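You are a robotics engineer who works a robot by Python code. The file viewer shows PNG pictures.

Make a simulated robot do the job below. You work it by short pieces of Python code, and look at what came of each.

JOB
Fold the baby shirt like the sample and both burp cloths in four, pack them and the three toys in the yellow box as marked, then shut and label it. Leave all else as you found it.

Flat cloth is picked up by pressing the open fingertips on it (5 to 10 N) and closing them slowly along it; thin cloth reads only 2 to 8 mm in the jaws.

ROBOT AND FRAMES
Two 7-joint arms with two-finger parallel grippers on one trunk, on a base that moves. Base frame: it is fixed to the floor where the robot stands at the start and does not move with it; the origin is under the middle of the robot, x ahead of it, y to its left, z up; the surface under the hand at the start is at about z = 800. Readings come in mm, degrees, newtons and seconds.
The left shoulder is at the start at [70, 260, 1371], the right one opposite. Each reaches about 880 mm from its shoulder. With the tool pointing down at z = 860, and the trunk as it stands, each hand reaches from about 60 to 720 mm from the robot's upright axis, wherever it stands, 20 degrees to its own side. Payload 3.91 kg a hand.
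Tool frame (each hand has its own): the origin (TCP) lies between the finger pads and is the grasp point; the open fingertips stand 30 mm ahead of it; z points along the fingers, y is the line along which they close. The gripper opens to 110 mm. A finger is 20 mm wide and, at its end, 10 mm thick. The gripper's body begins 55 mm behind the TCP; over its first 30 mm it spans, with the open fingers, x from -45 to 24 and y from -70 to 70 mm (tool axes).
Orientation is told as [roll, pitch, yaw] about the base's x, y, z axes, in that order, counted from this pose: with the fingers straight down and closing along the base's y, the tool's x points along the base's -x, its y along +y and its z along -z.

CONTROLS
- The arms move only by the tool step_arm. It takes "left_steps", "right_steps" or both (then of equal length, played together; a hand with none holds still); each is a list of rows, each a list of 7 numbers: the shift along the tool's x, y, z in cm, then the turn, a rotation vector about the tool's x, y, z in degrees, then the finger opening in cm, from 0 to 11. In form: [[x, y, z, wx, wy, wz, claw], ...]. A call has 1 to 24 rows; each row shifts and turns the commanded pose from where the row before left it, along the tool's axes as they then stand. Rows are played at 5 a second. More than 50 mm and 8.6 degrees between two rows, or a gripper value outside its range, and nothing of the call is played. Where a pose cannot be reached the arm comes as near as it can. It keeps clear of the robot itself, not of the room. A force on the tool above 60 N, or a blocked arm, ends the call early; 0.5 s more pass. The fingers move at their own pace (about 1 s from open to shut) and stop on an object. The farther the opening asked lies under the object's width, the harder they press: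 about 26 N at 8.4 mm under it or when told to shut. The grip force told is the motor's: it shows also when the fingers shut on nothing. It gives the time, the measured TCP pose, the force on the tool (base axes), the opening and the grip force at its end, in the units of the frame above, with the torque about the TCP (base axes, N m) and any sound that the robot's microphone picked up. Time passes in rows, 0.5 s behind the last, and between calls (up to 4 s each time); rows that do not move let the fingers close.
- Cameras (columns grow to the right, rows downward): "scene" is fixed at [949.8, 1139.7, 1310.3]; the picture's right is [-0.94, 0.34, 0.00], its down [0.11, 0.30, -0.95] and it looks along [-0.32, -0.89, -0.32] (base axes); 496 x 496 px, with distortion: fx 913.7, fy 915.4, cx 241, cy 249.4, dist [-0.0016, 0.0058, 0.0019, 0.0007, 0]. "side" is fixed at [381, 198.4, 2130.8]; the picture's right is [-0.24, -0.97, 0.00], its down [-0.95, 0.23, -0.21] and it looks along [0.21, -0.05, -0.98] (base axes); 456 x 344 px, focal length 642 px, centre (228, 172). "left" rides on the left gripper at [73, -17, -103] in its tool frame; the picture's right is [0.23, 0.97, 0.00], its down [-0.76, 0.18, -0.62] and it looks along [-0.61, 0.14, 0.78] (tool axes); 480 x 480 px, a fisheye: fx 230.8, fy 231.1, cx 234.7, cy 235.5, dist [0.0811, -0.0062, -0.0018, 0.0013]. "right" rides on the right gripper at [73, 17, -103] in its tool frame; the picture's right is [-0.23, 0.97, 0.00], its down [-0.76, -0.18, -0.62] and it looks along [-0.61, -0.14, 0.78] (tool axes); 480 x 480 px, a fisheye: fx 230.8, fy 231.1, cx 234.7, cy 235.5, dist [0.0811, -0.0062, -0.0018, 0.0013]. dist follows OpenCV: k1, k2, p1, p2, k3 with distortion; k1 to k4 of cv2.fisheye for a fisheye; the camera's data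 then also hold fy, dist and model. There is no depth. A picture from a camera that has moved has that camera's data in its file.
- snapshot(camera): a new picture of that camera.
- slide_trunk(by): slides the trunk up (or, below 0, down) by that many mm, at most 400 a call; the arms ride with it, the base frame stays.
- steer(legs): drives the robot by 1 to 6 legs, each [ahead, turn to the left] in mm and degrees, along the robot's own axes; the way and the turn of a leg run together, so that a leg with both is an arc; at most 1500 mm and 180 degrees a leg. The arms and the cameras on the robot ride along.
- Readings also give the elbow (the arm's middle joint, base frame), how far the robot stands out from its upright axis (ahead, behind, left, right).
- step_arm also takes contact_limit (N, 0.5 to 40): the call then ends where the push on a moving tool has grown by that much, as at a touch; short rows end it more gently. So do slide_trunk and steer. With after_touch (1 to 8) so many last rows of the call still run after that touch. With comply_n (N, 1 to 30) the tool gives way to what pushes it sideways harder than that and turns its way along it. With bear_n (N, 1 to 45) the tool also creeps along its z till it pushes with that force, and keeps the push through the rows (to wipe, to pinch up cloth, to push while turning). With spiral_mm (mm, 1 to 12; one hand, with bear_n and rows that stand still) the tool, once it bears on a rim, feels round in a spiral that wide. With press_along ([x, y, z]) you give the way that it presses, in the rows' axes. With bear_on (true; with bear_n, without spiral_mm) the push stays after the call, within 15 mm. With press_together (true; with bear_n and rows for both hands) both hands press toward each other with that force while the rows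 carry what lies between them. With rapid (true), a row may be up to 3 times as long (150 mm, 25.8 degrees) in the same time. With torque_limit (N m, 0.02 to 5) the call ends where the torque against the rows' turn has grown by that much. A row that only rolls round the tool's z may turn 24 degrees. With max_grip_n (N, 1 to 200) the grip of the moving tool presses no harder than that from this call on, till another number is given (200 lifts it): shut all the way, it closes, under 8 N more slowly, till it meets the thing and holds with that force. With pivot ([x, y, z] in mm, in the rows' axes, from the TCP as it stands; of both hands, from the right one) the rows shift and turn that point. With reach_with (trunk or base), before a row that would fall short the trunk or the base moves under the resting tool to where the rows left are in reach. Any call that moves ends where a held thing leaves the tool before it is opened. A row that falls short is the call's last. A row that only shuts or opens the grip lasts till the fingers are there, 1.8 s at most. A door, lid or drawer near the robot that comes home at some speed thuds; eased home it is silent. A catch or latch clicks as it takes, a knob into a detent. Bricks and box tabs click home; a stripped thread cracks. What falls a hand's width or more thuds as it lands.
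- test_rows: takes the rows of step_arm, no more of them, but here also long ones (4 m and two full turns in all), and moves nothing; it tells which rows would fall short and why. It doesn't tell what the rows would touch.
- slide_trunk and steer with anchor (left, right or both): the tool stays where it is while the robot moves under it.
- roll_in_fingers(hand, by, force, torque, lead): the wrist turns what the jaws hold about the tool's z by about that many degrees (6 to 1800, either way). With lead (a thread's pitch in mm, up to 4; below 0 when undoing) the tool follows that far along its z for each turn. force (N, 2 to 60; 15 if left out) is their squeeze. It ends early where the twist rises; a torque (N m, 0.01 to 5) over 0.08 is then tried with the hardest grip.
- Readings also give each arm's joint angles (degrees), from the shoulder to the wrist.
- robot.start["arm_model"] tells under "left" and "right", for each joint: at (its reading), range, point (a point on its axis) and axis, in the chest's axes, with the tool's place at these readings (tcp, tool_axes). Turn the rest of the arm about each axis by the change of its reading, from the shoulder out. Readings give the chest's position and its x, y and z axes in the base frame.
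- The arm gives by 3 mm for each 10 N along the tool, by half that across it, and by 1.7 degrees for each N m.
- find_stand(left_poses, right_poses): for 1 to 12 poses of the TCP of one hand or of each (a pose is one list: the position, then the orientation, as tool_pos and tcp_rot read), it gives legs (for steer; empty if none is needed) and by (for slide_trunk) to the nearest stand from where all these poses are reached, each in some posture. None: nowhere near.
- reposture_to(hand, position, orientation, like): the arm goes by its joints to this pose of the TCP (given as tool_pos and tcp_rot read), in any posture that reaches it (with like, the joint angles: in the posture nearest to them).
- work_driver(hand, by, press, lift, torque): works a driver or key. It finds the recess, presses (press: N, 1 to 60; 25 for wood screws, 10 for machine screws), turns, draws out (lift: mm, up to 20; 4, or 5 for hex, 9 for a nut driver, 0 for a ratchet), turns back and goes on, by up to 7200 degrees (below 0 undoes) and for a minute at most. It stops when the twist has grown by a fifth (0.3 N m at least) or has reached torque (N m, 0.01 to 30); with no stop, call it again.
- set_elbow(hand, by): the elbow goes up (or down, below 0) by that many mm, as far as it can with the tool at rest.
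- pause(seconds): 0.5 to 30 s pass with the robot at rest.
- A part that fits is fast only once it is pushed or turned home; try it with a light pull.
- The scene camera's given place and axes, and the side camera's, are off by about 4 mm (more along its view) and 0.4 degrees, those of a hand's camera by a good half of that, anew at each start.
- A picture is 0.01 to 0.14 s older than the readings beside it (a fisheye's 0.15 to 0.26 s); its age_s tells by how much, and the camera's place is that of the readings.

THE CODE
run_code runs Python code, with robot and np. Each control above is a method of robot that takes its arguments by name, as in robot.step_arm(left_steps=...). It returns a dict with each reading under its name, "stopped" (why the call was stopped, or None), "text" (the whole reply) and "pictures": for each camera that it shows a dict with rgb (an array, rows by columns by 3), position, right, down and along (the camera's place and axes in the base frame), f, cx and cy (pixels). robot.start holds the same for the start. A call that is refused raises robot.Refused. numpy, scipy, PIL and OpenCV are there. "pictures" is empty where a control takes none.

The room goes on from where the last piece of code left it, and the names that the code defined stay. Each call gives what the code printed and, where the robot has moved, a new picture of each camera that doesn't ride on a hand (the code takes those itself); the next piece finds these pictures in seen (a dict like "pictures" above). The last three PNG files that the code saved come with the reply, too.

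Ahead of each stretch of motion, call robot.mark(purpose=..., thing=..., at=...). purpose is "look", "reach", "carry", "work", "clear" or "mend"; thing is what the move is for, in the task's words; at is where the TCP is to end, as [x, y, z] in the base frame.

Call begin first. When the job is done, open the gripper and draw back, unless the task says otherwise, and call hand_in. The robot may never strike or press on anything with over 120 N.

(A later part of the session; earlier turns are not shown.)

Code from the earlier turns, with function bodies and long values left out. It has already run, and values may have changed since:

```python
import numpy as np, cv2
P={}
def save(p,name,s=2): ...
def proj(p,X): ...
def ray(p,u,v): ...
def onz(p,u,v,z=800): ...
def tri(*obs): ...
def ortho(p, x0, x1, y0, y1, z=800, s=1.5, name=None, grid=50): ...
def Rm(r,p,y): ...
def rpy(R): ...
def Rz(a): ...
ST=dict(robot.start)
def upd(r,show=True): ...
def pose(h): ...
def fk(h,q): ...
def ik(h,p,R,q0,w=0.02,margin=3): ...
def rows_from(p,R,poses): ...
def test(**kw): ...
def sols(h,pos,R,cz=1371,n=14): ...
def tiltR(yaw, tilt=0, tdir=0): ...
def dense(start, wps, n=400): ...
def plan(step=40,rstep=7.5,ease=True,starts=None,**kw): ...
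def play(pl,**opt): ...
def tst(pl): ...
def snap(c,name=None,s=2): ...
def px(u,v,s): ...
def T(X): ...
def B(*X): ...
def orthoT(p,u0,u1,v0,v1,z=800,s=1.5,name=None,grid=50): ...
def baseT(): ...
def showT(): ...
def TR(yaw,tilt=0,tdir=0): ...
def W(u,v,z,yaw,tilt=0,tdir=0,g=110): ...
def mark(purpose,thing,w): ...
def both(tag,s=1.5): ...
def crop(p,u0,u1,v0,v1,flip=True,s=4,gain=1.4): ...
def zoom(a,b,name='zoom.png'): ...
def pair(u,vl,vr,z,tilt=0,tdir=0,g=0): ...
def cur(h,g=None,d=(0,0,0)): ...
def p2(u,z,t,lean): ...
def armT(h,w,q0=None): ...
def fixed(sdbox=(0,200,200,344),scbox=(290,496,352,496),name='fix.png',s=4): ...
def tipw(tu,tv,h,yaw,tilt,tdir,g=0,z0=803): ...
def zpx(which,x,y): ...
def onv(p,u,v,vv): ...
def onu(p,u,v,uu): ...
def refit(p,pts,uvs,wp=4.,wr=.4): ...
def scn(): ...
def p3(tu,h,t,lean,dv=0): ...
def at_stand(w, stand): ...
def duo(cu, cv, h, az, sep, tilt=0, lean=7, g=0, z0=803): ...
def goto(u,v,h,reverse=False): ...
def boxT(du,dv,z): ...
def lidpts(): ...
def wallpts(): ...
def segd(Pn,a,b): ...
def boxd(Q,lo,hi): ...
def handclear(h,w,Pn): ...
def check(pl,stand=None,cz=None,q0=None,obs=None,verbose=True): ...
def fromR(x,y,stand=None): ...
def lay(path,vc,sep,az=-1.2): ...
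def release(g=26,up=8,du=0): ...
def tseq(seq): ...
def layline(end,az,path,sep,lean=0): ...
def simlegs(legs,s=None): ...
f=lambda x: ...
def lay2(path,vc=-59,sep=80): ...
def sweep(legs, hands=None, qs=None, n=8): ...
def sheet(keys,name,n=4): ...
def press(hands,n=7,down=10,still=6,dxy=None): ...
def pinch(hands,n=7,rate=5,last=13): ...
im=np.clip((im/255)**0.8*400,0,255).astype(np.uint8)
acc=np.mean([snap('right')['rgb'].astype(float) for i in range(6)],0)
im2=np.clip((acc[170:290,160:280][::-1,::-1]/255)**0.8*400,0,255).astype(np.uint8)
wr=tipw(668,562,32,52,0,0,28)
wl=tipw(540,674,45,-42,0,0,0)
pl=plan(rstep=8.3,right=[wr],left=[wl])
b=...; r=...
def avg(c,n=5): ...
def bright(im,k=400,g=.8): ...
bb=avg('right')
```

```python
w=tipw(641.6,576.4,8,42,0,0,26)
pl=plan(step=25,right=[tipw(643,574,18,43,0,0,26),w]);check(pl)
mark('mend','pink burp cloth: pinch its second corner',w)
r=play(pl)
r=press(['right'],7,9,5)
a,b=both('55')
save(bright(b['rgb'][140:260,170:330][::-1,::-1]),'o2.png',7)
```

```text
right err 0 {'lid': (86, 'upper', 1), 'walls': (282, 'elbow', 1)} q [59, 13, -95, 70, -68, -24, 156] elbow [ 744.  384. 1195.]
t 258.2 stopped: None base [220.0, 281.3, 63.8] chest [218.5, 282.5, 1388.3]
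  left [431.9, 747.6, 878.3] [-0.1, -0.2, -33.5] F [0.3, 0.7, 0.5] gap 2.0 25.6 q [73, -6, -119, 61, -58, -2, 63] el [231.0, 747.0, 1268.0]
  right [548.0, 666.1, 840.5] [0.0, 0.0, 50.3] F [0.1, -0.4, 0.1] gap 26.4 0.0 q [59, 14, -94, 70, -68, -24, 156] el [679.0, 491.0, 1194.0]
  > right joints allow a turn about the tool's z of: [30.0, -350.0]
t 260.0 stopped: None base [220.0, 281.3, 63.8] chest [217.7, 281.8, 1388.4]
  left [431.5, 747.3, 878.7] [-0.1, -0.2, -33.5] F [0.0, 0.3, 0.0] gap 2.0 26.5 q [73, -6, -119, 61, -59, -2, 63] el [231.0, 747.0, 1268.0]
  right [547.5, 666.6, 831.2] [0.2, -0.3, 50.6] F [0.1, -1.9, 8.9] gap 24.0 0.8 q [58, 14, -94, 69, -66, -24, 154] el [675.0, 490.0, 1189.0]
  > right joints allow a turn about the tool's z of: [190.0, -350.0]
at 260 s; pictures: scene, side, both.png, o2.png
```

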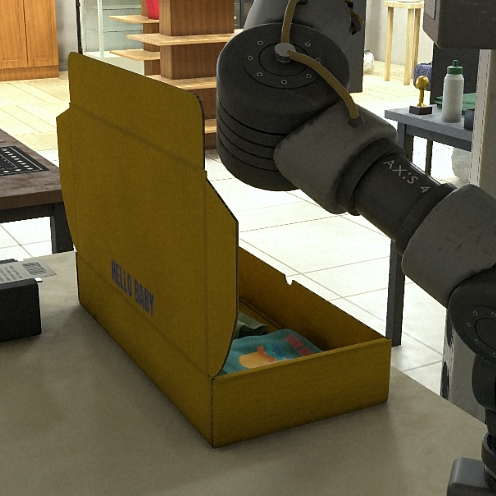

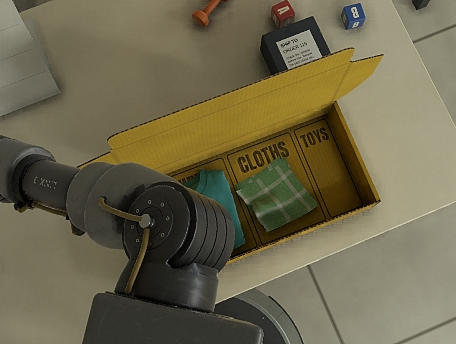

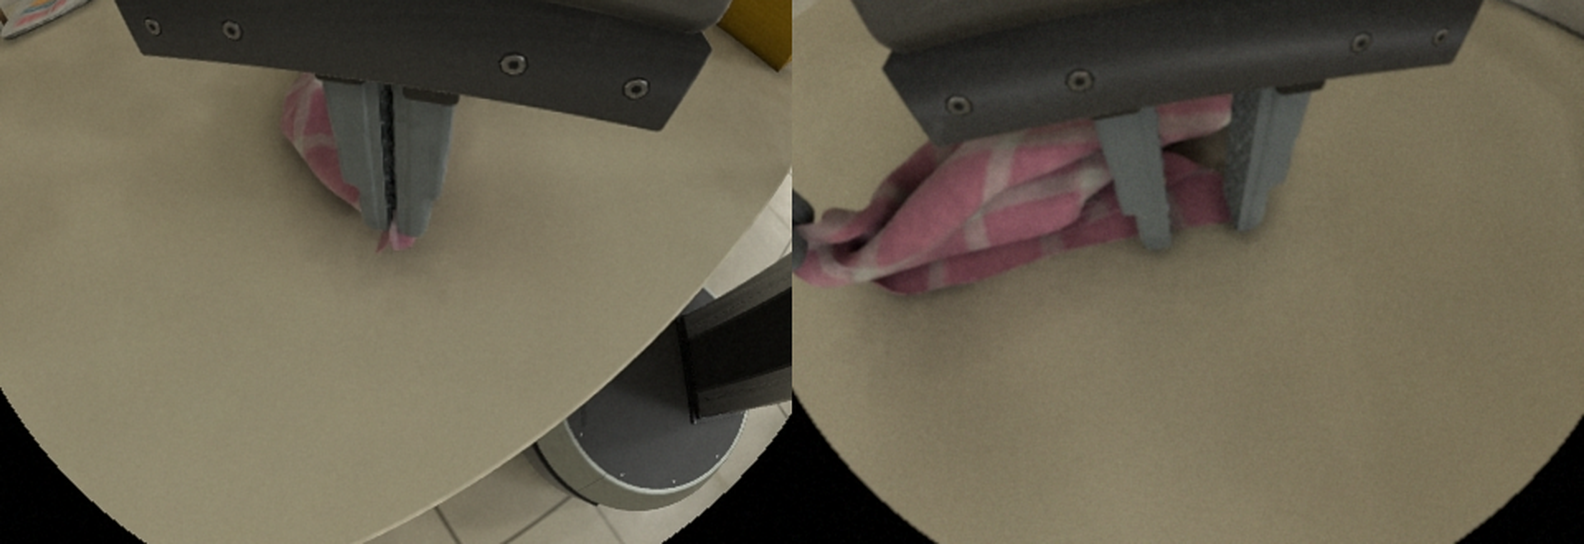

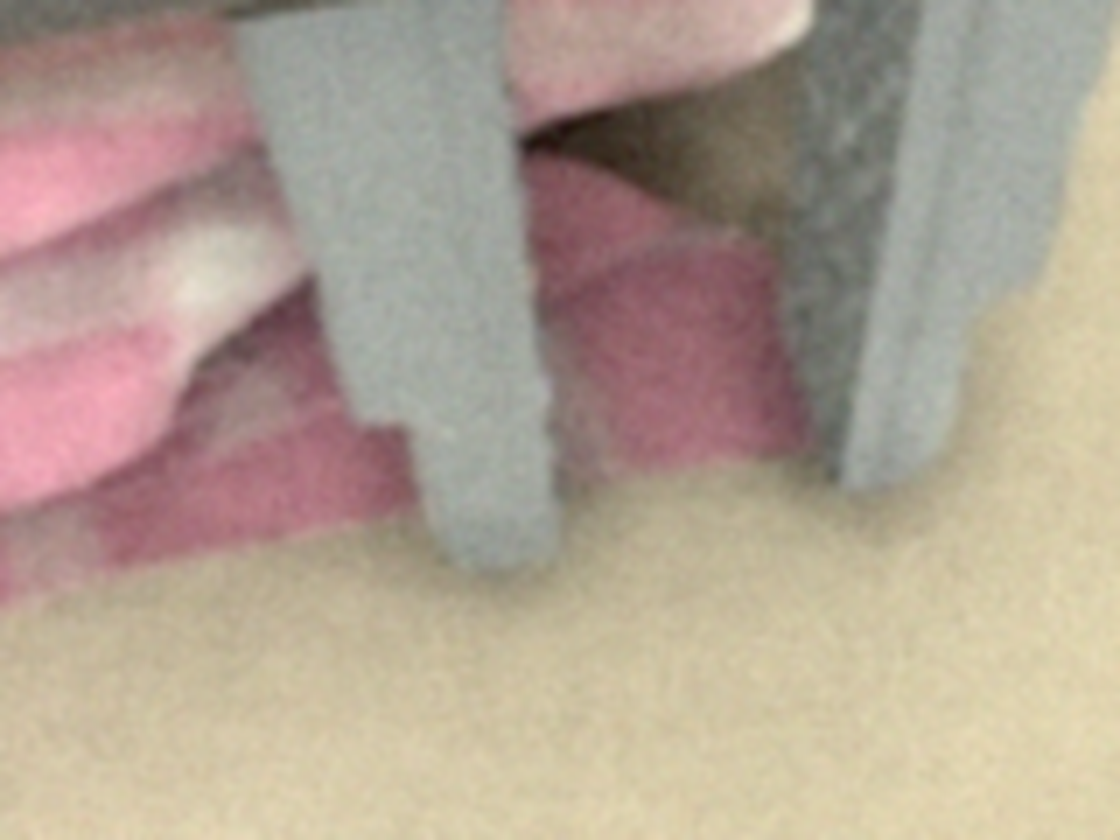

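```python
r=pinch(['right'],7,4.4)
r=play(plan(step=8,right=[cur('right',0,(0,0,17))]))
a,b=both('56')
save(bright(b['rgb'][140:260,170:330][::-1,::-1]),'o2.png',7)
```

```text
t 262.7 stopped: None base [220.0, 281.3, 63.8] chest [217.8, 281.9, 1388.3]
  left [431.5, 747.2, 878.7] [-0.1, -0.2, -33.5] F [0.2, 0.3, 0.4] gap 2.0 26.2 q [73, -6, -119, 61, -59, -2, 63] el [231.0, 747.0, 1268.0]
  right [547.3, 666.8, 831.2] [0.1, -0.3, 50.5] F [0.8, -0.2, 8.3] gap 0.0 20.2 q [58, 14, -94, 69, -66, -24, 154] el [675.0, 490.0, 1188.0]
  > right joints allow a turn about the tool's z of: [190.0, -350.0]
t 263.8 stopped: None base [220.0, 281.3, 63.8] chest [218.2, 282.7, 1388.3]
  left [431.8, 747.8, 878.4] [-0.1, -0.2, -33.5] F [-0.2, 0.2, 0.2] gap 2.0 26.2 q [73, -6, -119, 61, -59, -2, 63] el [231.0, 747.0, 1268.0]
  right [548.0, 666.3, 845.4] [0.1, -0.2, 50.5] F [0.2, -0.3, 0.1] gap 0.0 20.6 q [59, 15, -93, 72, -69, -25, 157] el [681.0, 490.0, 1194.0]
  > right joints allow a turn about the tool's z of: [20.0, -350.0]
at 264 s; pictures: scene, side, both.png, o2.png
```

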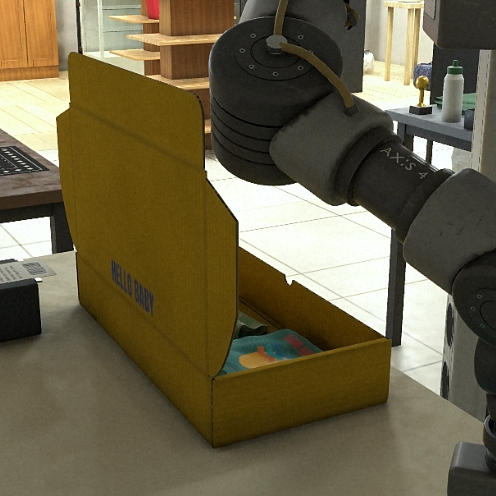

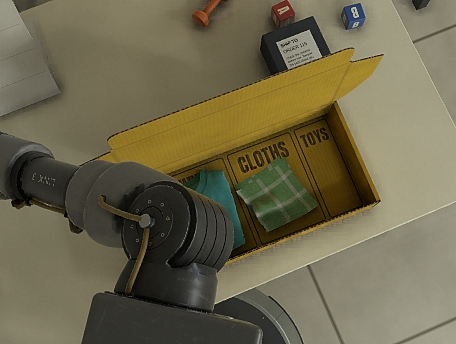

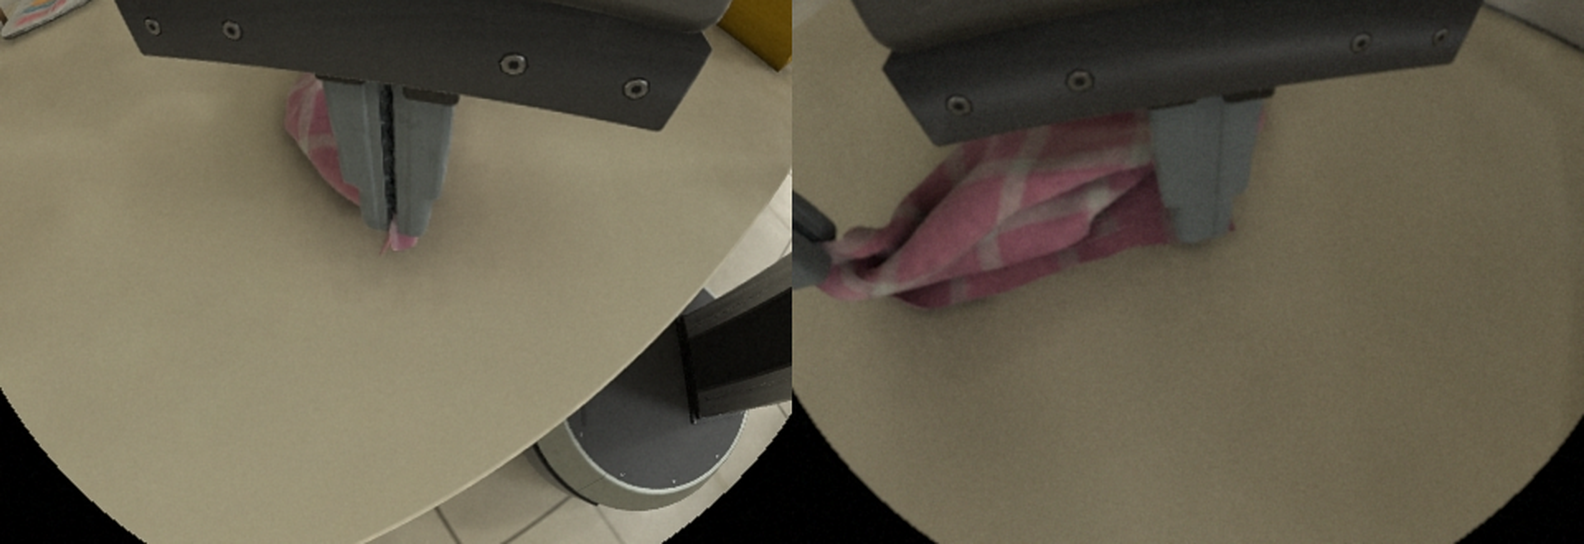

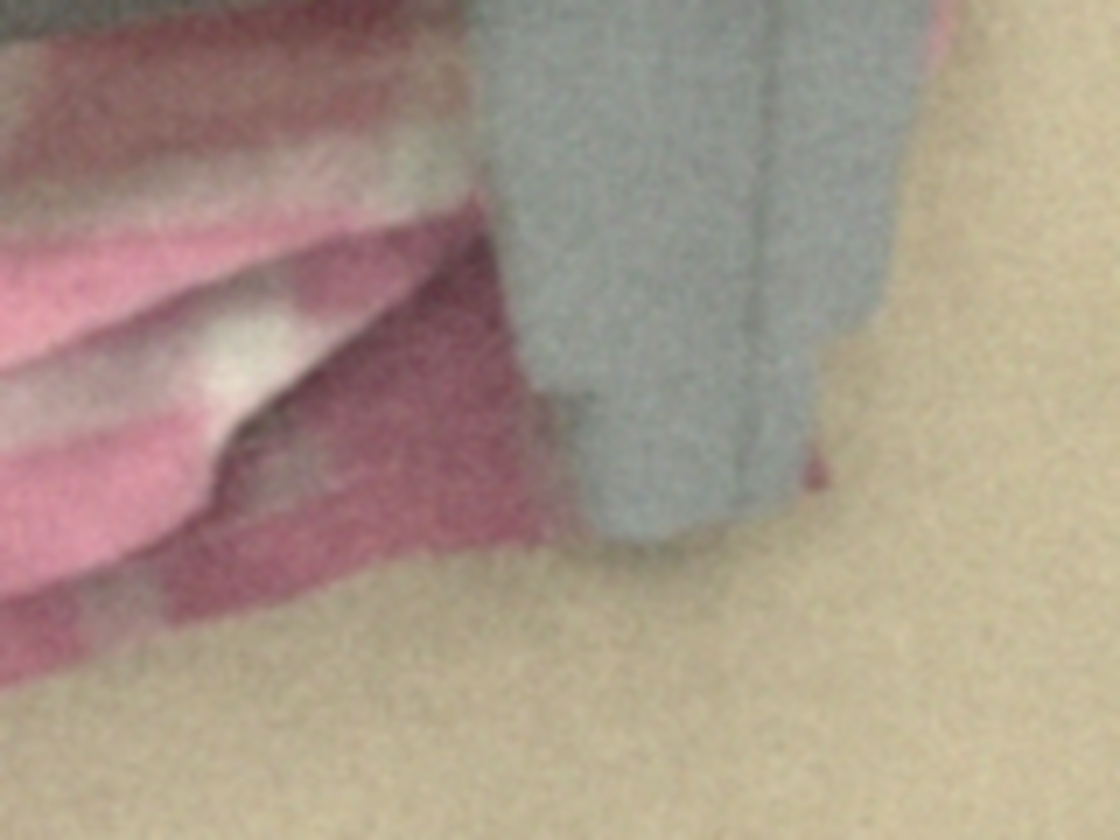

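```python
bb=avg('right');bb['rgb']=bright(bb['rgb'])
orthoT(bb,590,700,530,640,802,9,'o1.png',10)
p5=dict(P['r55']);p5['rgb']=bright(p5['rgb']);orthoT(p5,590,700,530,640,802,9,'o2.png',10)
```

```text
at 264 s; pictures: o1.png, o2.png
```

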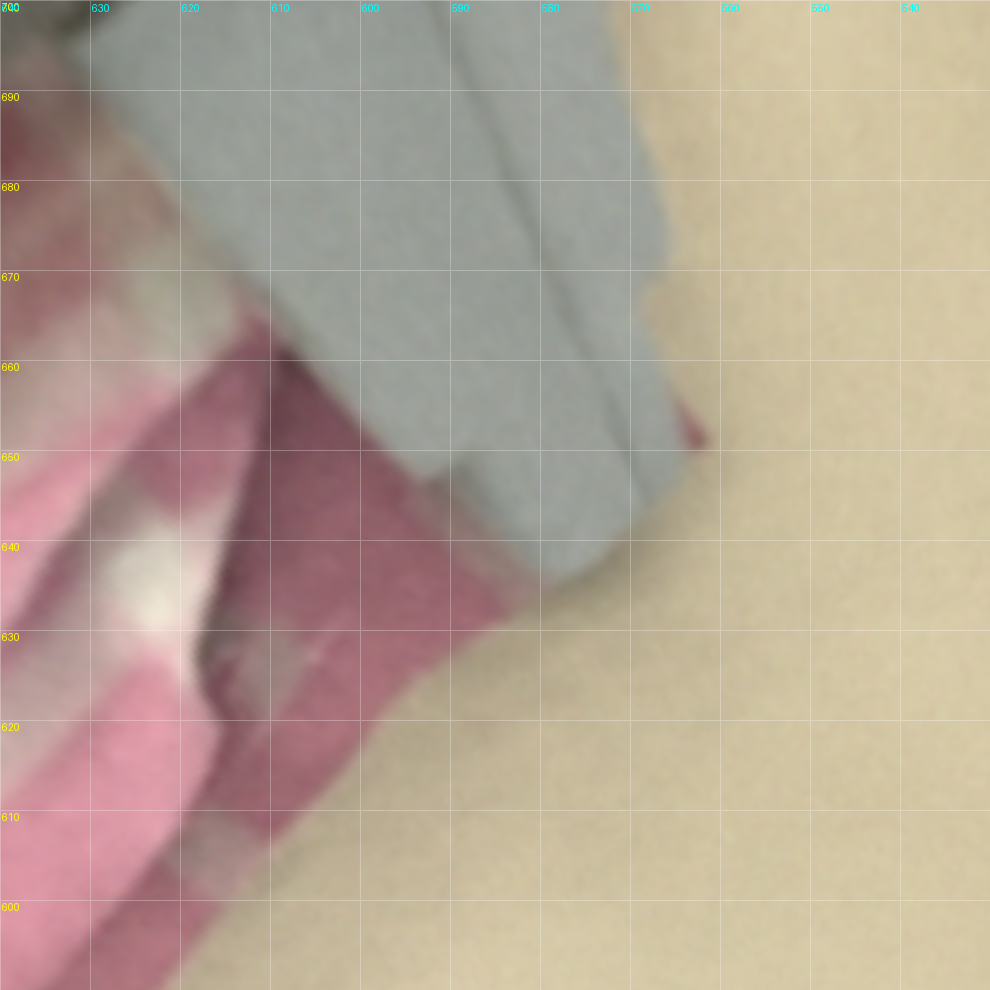

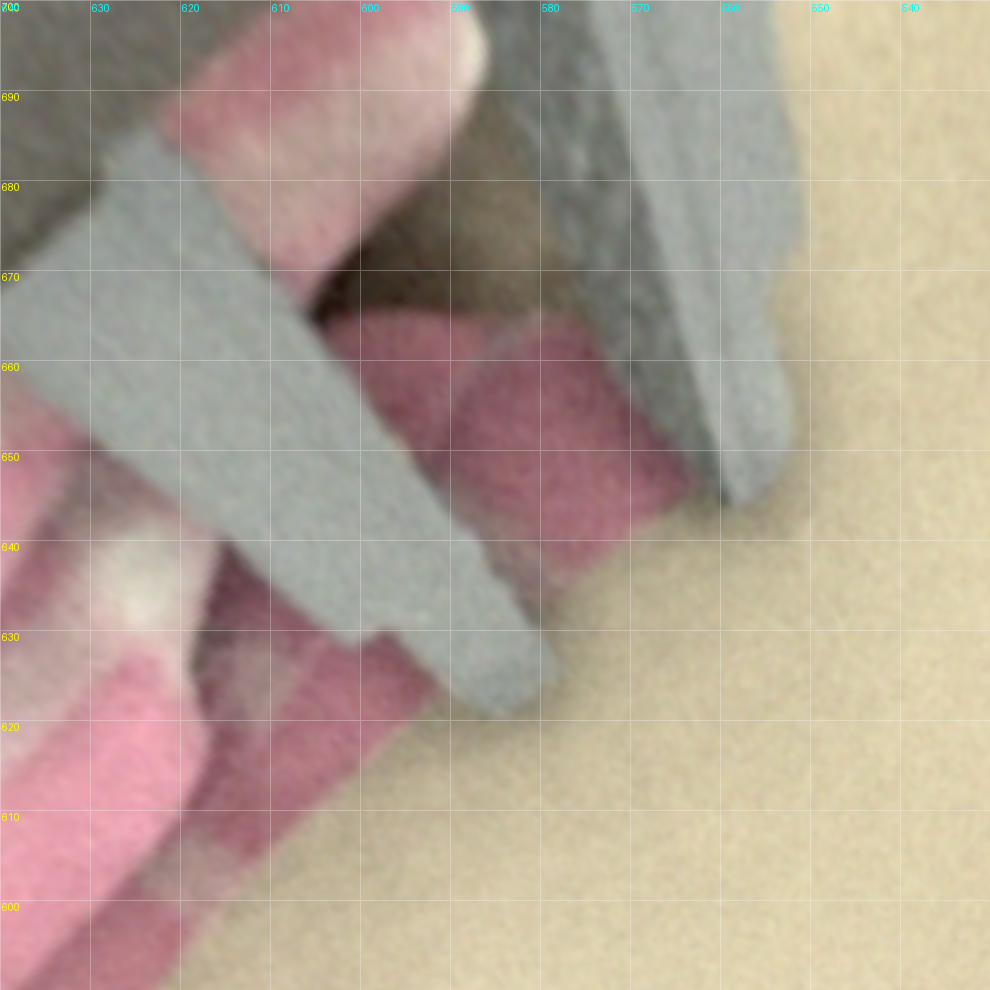

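```python
c=np.array([651,561])+10*np.array([-.695,.719])+8*np.array([.719,.695]);print(c)
w=tipw(*c,2,42,0,0,0)
mark('mend','pink burp cloth: slide its corner out',tipw(c[0]-41,c[1]-37,0,42,0,0,0))
r=play(plan(step=12,right=[tipw(*c,10,42,0,0,0),w]))
r=upd(robot.step_arm(right_steps=[[0,0,.3,0,0,0,0]]+[[0]*7]*3+[[1.1,.1,0,0,0,0,0]]*5+[[0]*7],bear_n=5))
r=play(plan(step=12,right=[cur('right',10,(0,0,10)),cur('right',30,(0,0,24))]))
a,b=both('57');bb=avg('right');bb['rgb']=bright(bb['rgb']);orthoT(bb,560,720,490,650,802,6,'o1.png',10)
```

```text
[649.802 573.75 ]
t 264.6 stopped: None base [220.0, 281.3, 63.8] chest [218.2, 282.7, 1388.3]
  left [431.7, 747.7, 878.3] [-0.1, -0.2, -33.5] F [-0.2, 0.2, 0.0] gap 2.0 25.6 q [73, -6, -119, 61, -59, -2, 63] el [231.0, 747.0, 1268.0]
  right [555.8, 665.8, 834.8] [-0.1, 0.3, 50.5] F [0.0, -0.4, 0.2] gap 0.0 20.9 q [58, 14, -94, 69, -67, -24, 154] el [680.0, 488.0, 1191.0]
  > right joints allow a turn about the tool's z of: [40.0, -350.0]
t 266.9 stopped: None base [220.0, 281.3, 63.8] chest [217.9, 282.2, 1388.3]
  left [431.6, 747.5, 878.5] [-0.1, -0.2, -33.5] F [0.0, 0.3, 0.1] gap 2.0 25.4 q [73, -6, -119, 61, -59, -2, 63] el [231.0, 747.0, 1268.0]
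  right [516.2, 626.5, 831.3] [0.0, 0.1, 50.6] F [0.9, 0.4, 5.9] gap 0.0 20.4 q [55, 16, -93, 79, -70, -30, 162] el [680.0, 473.0, 1172.0]
  > right joints allow a turn about the tool's z of: [20.0, -360.0]
t 267.8 stopped: None base [220.0, 281.3, 63.8] chest [217.9, 282.4, 1388.3]
  left [431.6, 747.6, 878.5] [-0.1, -0.2, -33.5] F [-0.2, 0.4, 0.0] gap 2.0 26.0 q [73, -6, -119, 61, -59, -2, 63] el [231.0, 747.0, 1268.0]
  right [516.6, 626.1, 853.6] [0.0, 0.1, 50.6] F [-0.1, -0.4, 0.1] gap 29.9 0.1 q [56, 16, -91, 83, -74, -30, 166] el [687.0, 475.0, 1181.0]
  > right joints allow a turn about the tool's z of: [10.0, -360.0]
at 268 s; pictures: scene, side, both.png, o1.png
```

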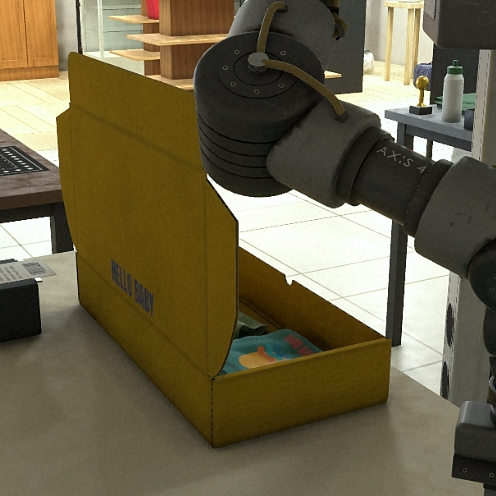

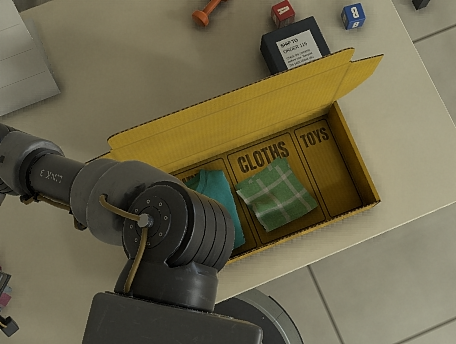

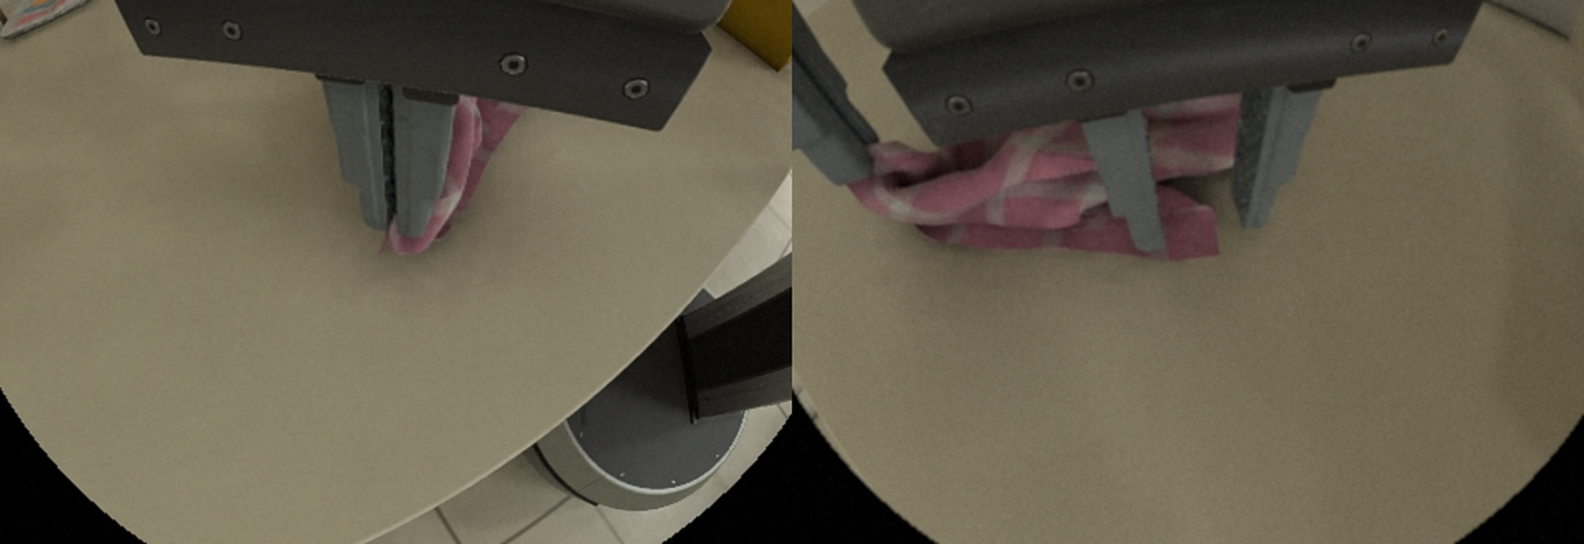

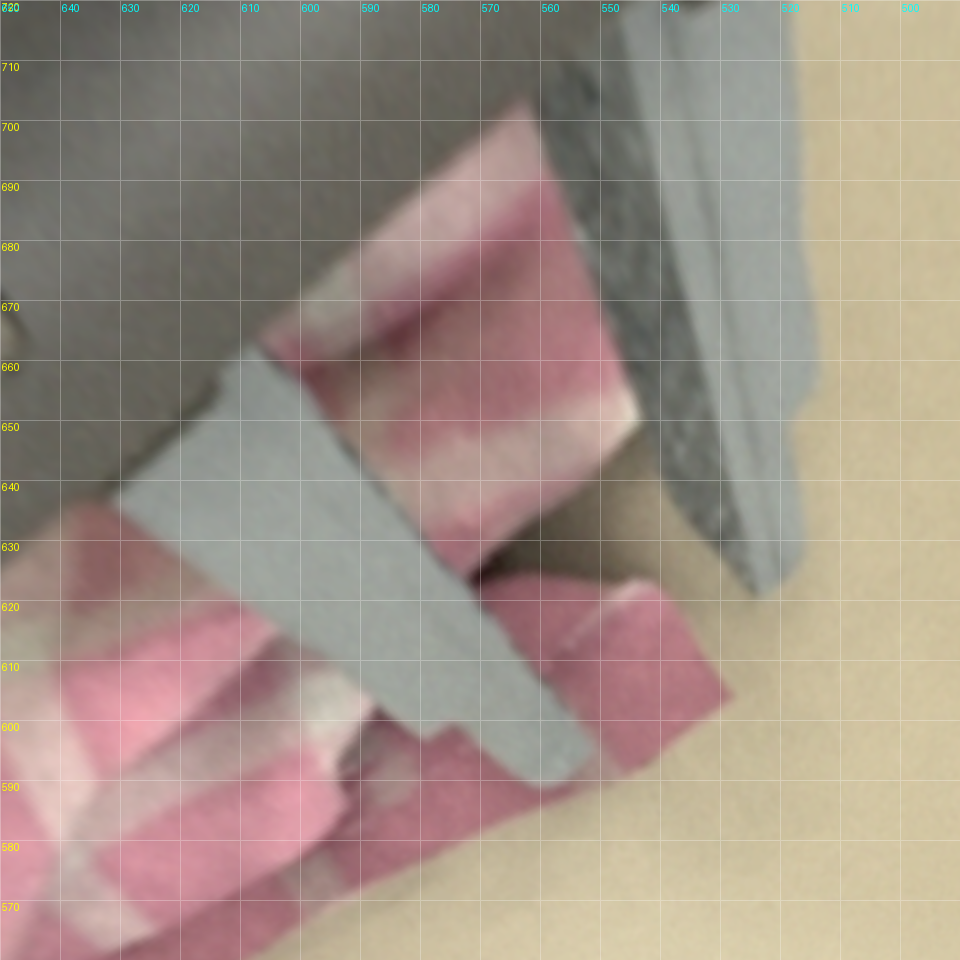

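```python
w=tipw(601,554,7,43,0,0,27)
pl=plan(step=15,right=[tipw(602,552,14,43,0,0,27),w]);check(pl);r=tst(pl)
mark('mend','pink burp cloth: pinch its second corner',w)
r=play(pl)
r=press(['right'],7,8,4)
P['r58a']=snap('right')
r=pinch(['right'],7,4.7)
if ST['right_finger_gap']>1: r=play(plan(step=8,right=[cur('right',0,(0,0,17))]))
a,b=both('58')
save(np.hstack([bright(p['rgb'][140:260,170:330][::-1,::-1]) for p in(P['r58a'],b)]),'o2.png',5)
```

```text
right err 0 {'lid': (73, 'upper', 0), 'walls': (262, 'elbow', 1)} q [56, 13, -92, 77, -71, -30, 162] elbow [ 738.  375. 1177.]
rows 2 every row is in reach
t 268.7 stopped: None base [220.0, 281.3, 63.8] chest [218.4, 282.5, 1388.3]
  left [431.8, 747.6, 878.4] [-0.1, -0.2, -33.5] F [0.1, 0.4, 0.0] gap 2.0 26.2 q [73, -6, -119, 61, -59, -2, 63] el [231.0, 747.0, 1268.0]
  right [510.9, 638.8, 839.6] [0.0, 0.2, 51.6] F [0.0, -0.7, 0.1] gap 27.1 0.0 q [56, 14, -92, 78, -72, -30, 162] el [673.0, 482.0, 1177.0]
  > right joints allow a turn about the tool's z of: [20.0, -360.0]
t 269.9 stopped: None base [220.0, 281.3, 63.8] chest [217.7, 282.0, 1388.2]
  left [431.5, 747.1, 878.4] [-0.1, -0.2, -33.5] F [-0.1, 0.4, 0.0] gap 2.0 26.2 q [73, -6, -119, 61, -59, -2, 63] el [231.0, 747.0, 1267.0]
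  right [509.7, 638.6, 831.6] [0.2, 0.0, 51.6] F [0.1, 0.8, 6.6] gap 27.1 0.0 q [55, 14, -92, 76, -70, -30, 160] el [670.0, 481.0, 1172.0]
  > right joints allow a turn about the tool's z of: [20.0, -360.0]
t 271.6 stopped: None base [220.0, 281.3, 63.8] chest [217.8, 282.2, 1388.3]
  left [431.5, 747.4, 878.4] [-0.1, -0.2, -33.5] F [0.2, 0.5, 0.1] gap 2.0 25.8 q [73, -6, -119, 61, -59, -2, 63] el [231.0, 747.0, 1268.0]
  right [509.9, 638.8, 831.8] [0.0, 0.1, 51.7] F [-0.7, -0.9, 6.2] gap 2.2 26.0 q [55, 14, -92, 76, -70, -30, 160] el [670.0, 481.0, 1172.0]
  > right joints allow a turn about the tool's z of: [20.0, -360.0]
t 272.7 stopped: None base [220.0, 281.3, 63.8] chest [218.4, 282.7, 1388.3]
  left [431.9, 747.8, 878.4] [-0.1, -0.2, -33.5] F [0.0, 0.4, -0.1] gap 2.0 26.4 q [73, -6, -119, 61, -59, -2, 63] el [231.0, 747.0, 1268.0]
  right [510.4, 639.1, 846.5] [0.0, 0.2, 51.7] F [0.0, -0.5, 0.2] gap 2.2 25.6 q [56, 14, -91, 79, -73, -30, 163] el [674.0, 483.0, 1178.0]
  > right joints allow a turn about the tool's z of: [10.0, -360.0]
at 273 s; pictures: scene, side, both.png, o2.png
```

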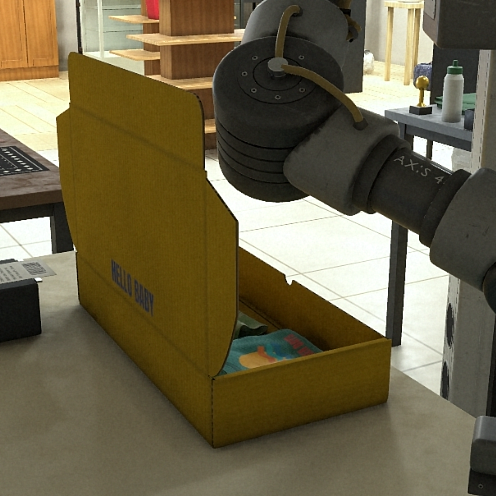

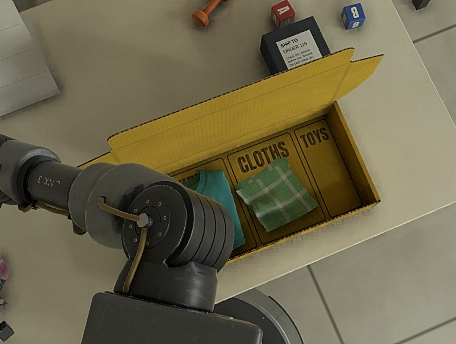

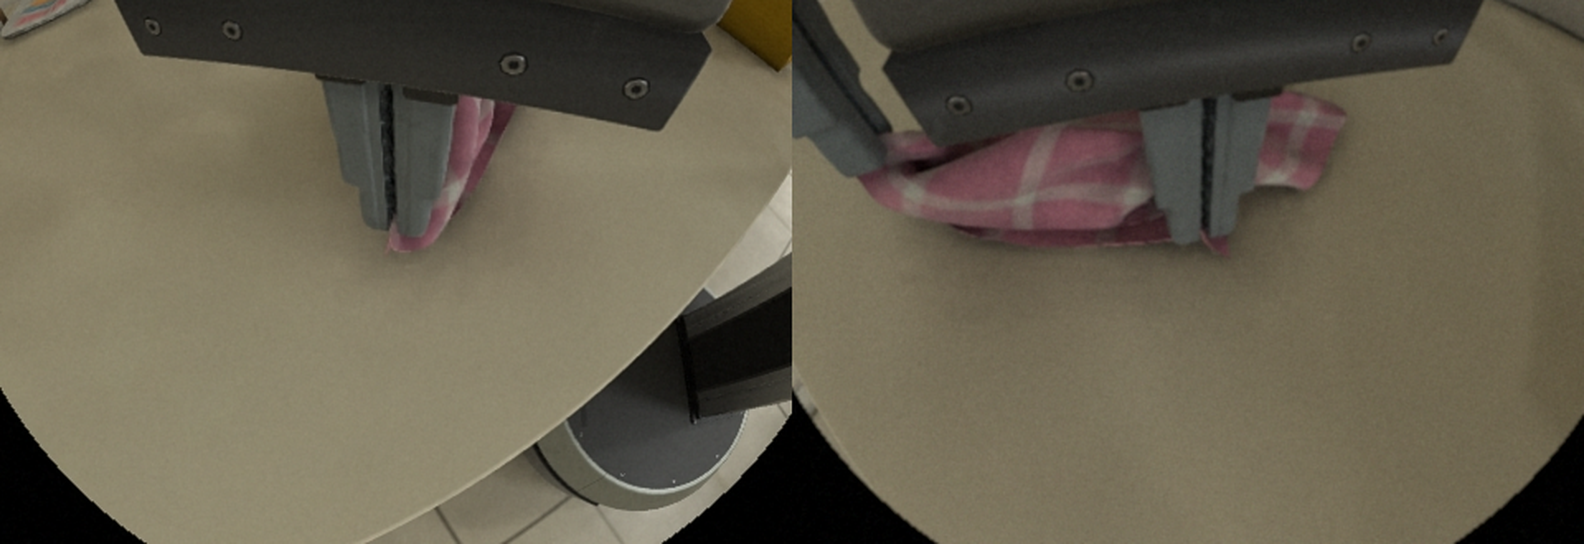

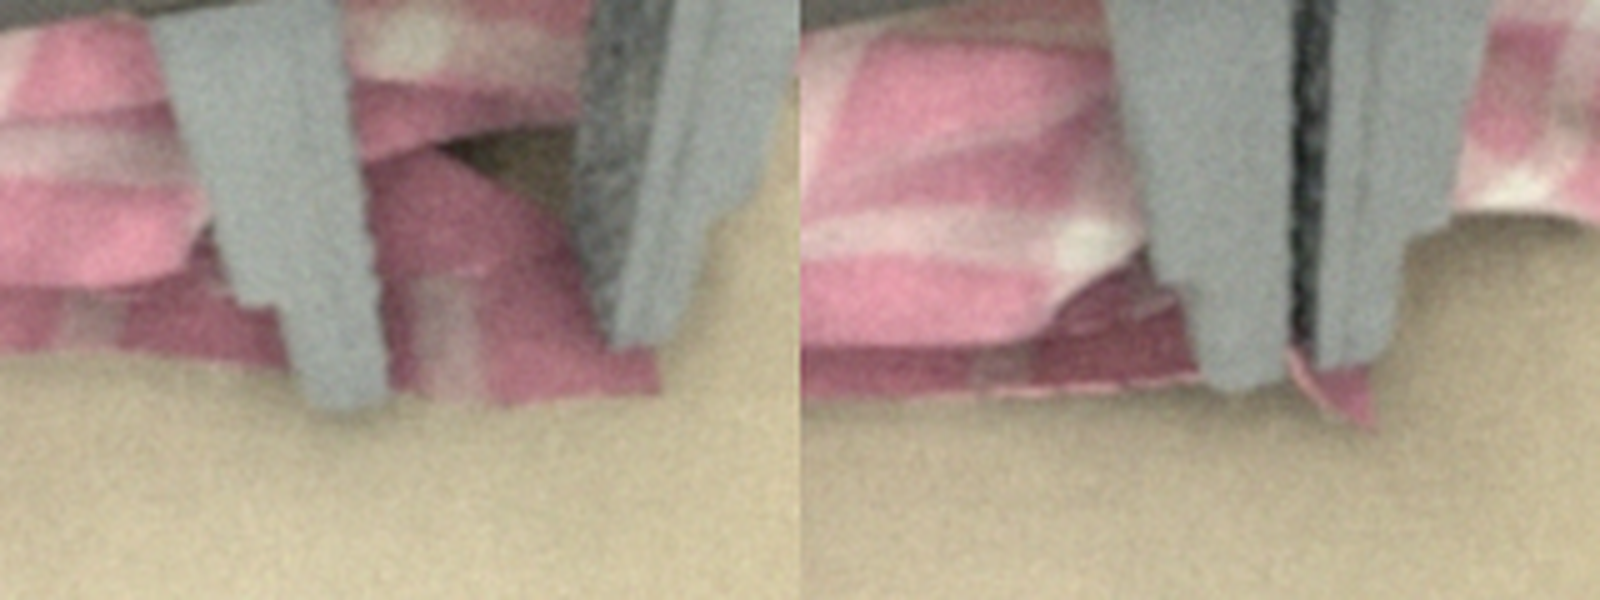

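```python
def pair2(cu,cv,h,az,sep,tilt=0,g=0,ry=0):
    n=np.array([-np.sin(np.radians(az)),np.cos(np.radians(az))]);c=np.array([cu,cv])
    return tipw(*(c+n*sep/2),h,az-90,tilt,az,g),tipw(*(c-n*sep/2),h,az+ry,tilt,az,g)
AZ=80;END=np.array([600,470.]);e=np.array([np.cos(np.radians(AZ)),np.sin(np.radians(AZ))])
ws=[pair2(590,625,130,50,185,0,ry=8),pair2(*(END+e*290),262,AZ,196,8,ry=10)]
pl=plan(step=35,left=[w[0] for w in ws],right=[w[1] for w in ws])
q=check(pl);r=tst(pl)
lay=[pair2(*(END+e*s),h,AZ,196,t,ry=10) for s,h,t in[(262,215,10),(150,115,16),(60,40,22),(0,8,24)]]
pl2=plan(step=30,starts={'left':ws[-1][0],'right':ws[-1][1]},left=[w[0] for w in lay],right=[w[1] for w in lay])
check(pl2,q0=q);r2=test(left=[w[0] for w in ws+lay],right=[w[1] for w in ws+lay])
if 'every row' in r['text'] and 'every row' in r2['text']:
    mark('mend','pink burp cloth: hang it open',ws[-1][0])
    r=play(pl);a,b=both('59')
```

```text
left err 0 {'lid': (371, 'wrist', 0), 'walls': (388, 'body', 0)} q [94, 2, -106, 71, -77, 1, 95] elbow [ 318.  751. 1409.]
right err 0 {'lid': (76, 'upper', 0), 'walls': (271, 'elbow', 0)} q [90, 5, -99, 46, -76, 3, 98] elbow [ 731.  464. 1382.]
rows 12 every row is in reach
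left err 13 {'lid': (181, 'wrist', 14), 'walls': (143, 'body', 14)} q [52, -21, -117, 71, -82, -49, 129] elbow [ 369.  574. 1167.]
right err 0 {'lid': (-9, 'wrist', 14), 'walls': (76, 'cam', 14)} q [52, 46, -109, 107, -19, -44, 86] elbow [ 844.  188. 1205.]
left hand would fall short: row 6 (row 6: the arm would meet the robot's body; short by 58.0 mm and 2.0 degrees; another posture of the arm reaches the last pose; with reach_with the robot looks for a place from which the rows are in reach)
at 273 s; pictures: scene, side
```

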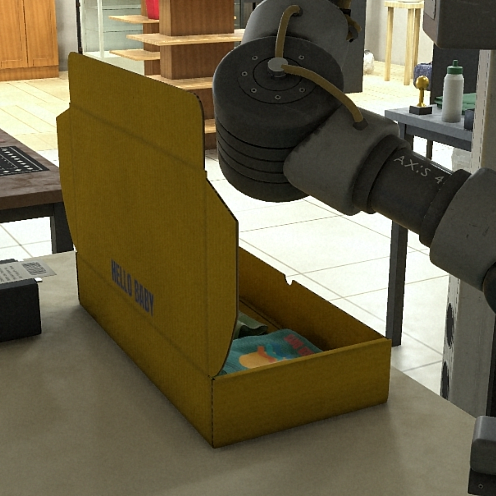

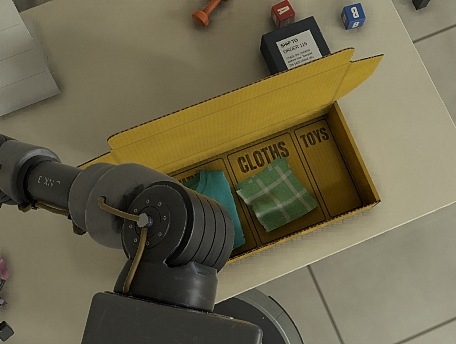

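```python
def trylay(AZ,END,s0=280,tE=20,ry=15,v=True):
    END=np.array(END,float);e=np.array([np.cos(np.radians(AZ)),np.sin(np.radians(AZ))])
    ws=[pair2(595,630,130,48,185,0,ry=10),pair2(*(END+e*s0),258,AZ,196,14,ry=ry)]
    pl=plan(step=35,left=[w[0] for w in ws],right=[w[1] for w in ws])
    q=check(pl,verbose=False)
    lay=[pair2(*(END+e*s),h,AZ,196,t,ry=ry) for s,h,t in[(s0-25,215,16),(150,118,20),(60,42,tE),(0,8,tE)]]
    pl2=plan(step=30,starts={'left':ws[-1][0],'right':ws[-1][1]},left=[w[0] for w in lay],right=[w[1] for w in lay])
    print(AZ,END);check(pl2,q0=q);r2=test(left=[w[0] for w in ws+lay],right=[w[1] for w in ws+lay]);return ws,pl,lay,r2
for AZ,END in[(65,(585,545)),(75,(590,560)),(80,(590,575))]: trylay(AZ,END)
```

```text
65 [585. 545.]
left err 0 {'lid': (281, 'wrist', 13), 'walls': (250, 'body', 13)} q [65, -9, -124, 83, -64, -41, 107] elbow [ 344.  670. 1215.]
right err 0 {'lid': (32, 'upper', 13), 'walls': (142, 'cam', 13)} q [57, 32, -108, 100, -40, -48, 116] elbow [ 818.  279. 1199.]
every row is in reach
75 [590. 560.]
left err 0 {'lid': (265, 'wrist', 13), 'walls': (247, 'body', 13)} q [64, -11, -122, 79, -69, -39, 117] elbow [ 351.  657. 1211.]
right err 0 {'lid': (77, 'upper', 13), 'walls': (165, 'cam', 13)} q [68, 27, -123, 96, -30, -37, 111] elbow [ 818.  325. 1241.]
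every row is in reach
80 [590. 575.]
left err 0 {'lid': (265, 'wrist', 13), 'walls': (254, 'body', 13)} q [63, -11, -121, 78, -70, -38, 121] elbow [ 352.  657. 1211.]
right err 0 {'lid': (117, 'upper', 13), 'walls': (186, 'cam', 13)} q [76, 20, -138, 92, -22, -29, 115] elbow [ 800.  376. 1276.]
every row is in reach
at 273 s; pictures: scene, side
```

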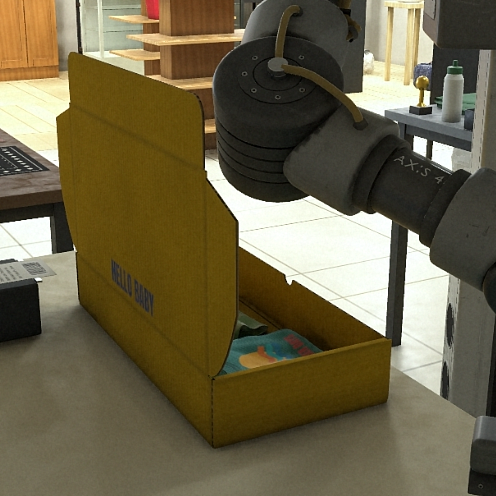

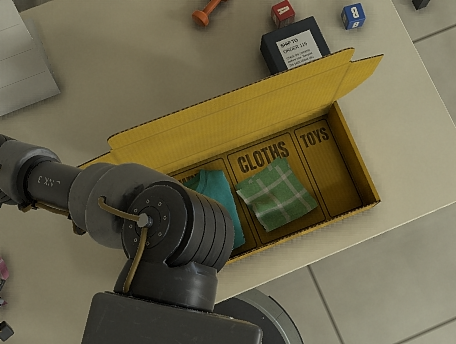

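```python
AZ=78;END=np.array([590,562.])
ws,pl,lay,r2=trylay(AZ,END)
if 'every row' in r2['text']:
    mark('mend','pink burp cloth: hang it open',ws[-1][0])
    r=play(pl);a,b=both('59')
```

```text
78 [590. 562.]
left err 0 {'lid': (259, 'wrist', 13), 'walls': (244, 'body', 13)} q [63, -12, -122, 79, -70, -38, 121] elbow [ 354.  652. 1210.]
right err 0 {'lid': (91, 'upper', 13), 'walls': (171, 'cam', 13)} q [71, 25, -129, 95, -27, -34, 111] elbow [ 815.  341. 1254.]
every row is in reach
t 276.0 stopped: None base [220.0, 281.3, 63.8] chest [218.0, 282.3, 1388.7]
  left [415.9, 921.8, 1090.9] [14.1, -0.2, -3.0] F [1.1, 0.1, 0.1] gap 2.0 25.9 q [94, 3, -109, 60, -73, -2, 82] el [192.0, 795.0, 1402.0]
  right [609.4, 910.9, 1090.9] [-3.7, -13.6, 102.3] F [-1.4, -0.7, 0.4] gap 2.0 26.2 q [90, -12, -129, 20, -58, 32, 98] el [549.0, 604.0, 1367.0]
  > left joints allow a turn about the tool's z of: [270.0, -90.0]
  > right joints allow a turn about the tool's z of: [70.0, -290.0]
at 276 s; pictures: scene, side, both.png
```

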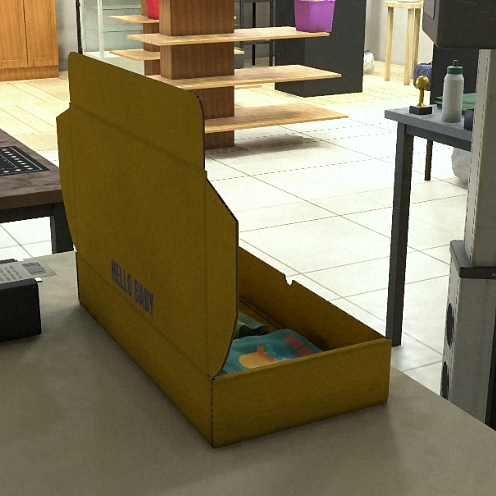

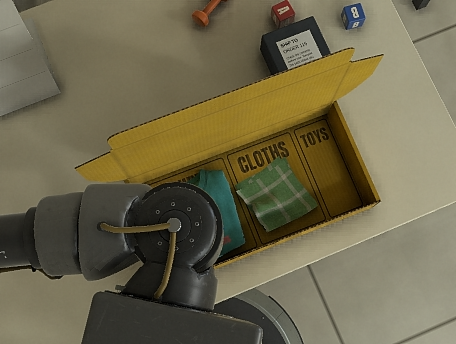

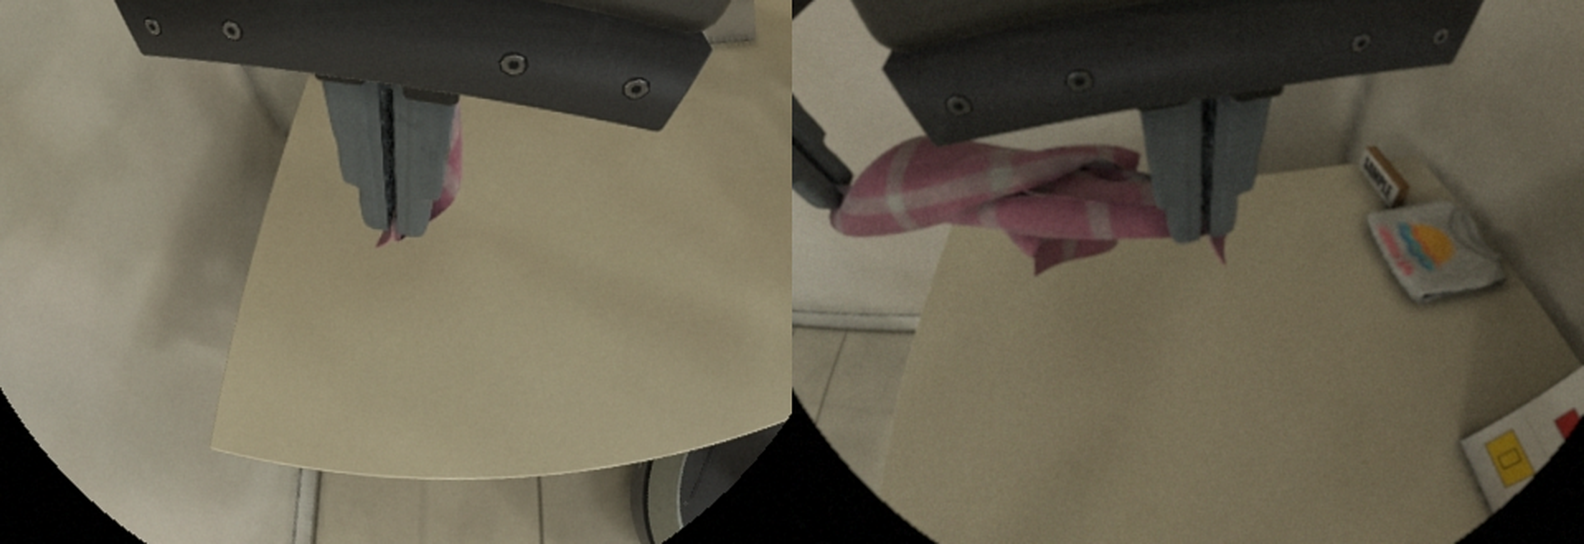

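```python
bb=avg('right');aa=avg('left')
save(bright(bb['rgb'][140:290,200:480][::-1,::-1]),'o1.png',6)
save(bright(aa['rgb'][150:290,170:300][::-1,::-1],330),'o2.png',6)
```

```text
at 277 s; pictures: o1.png, o2.png
```

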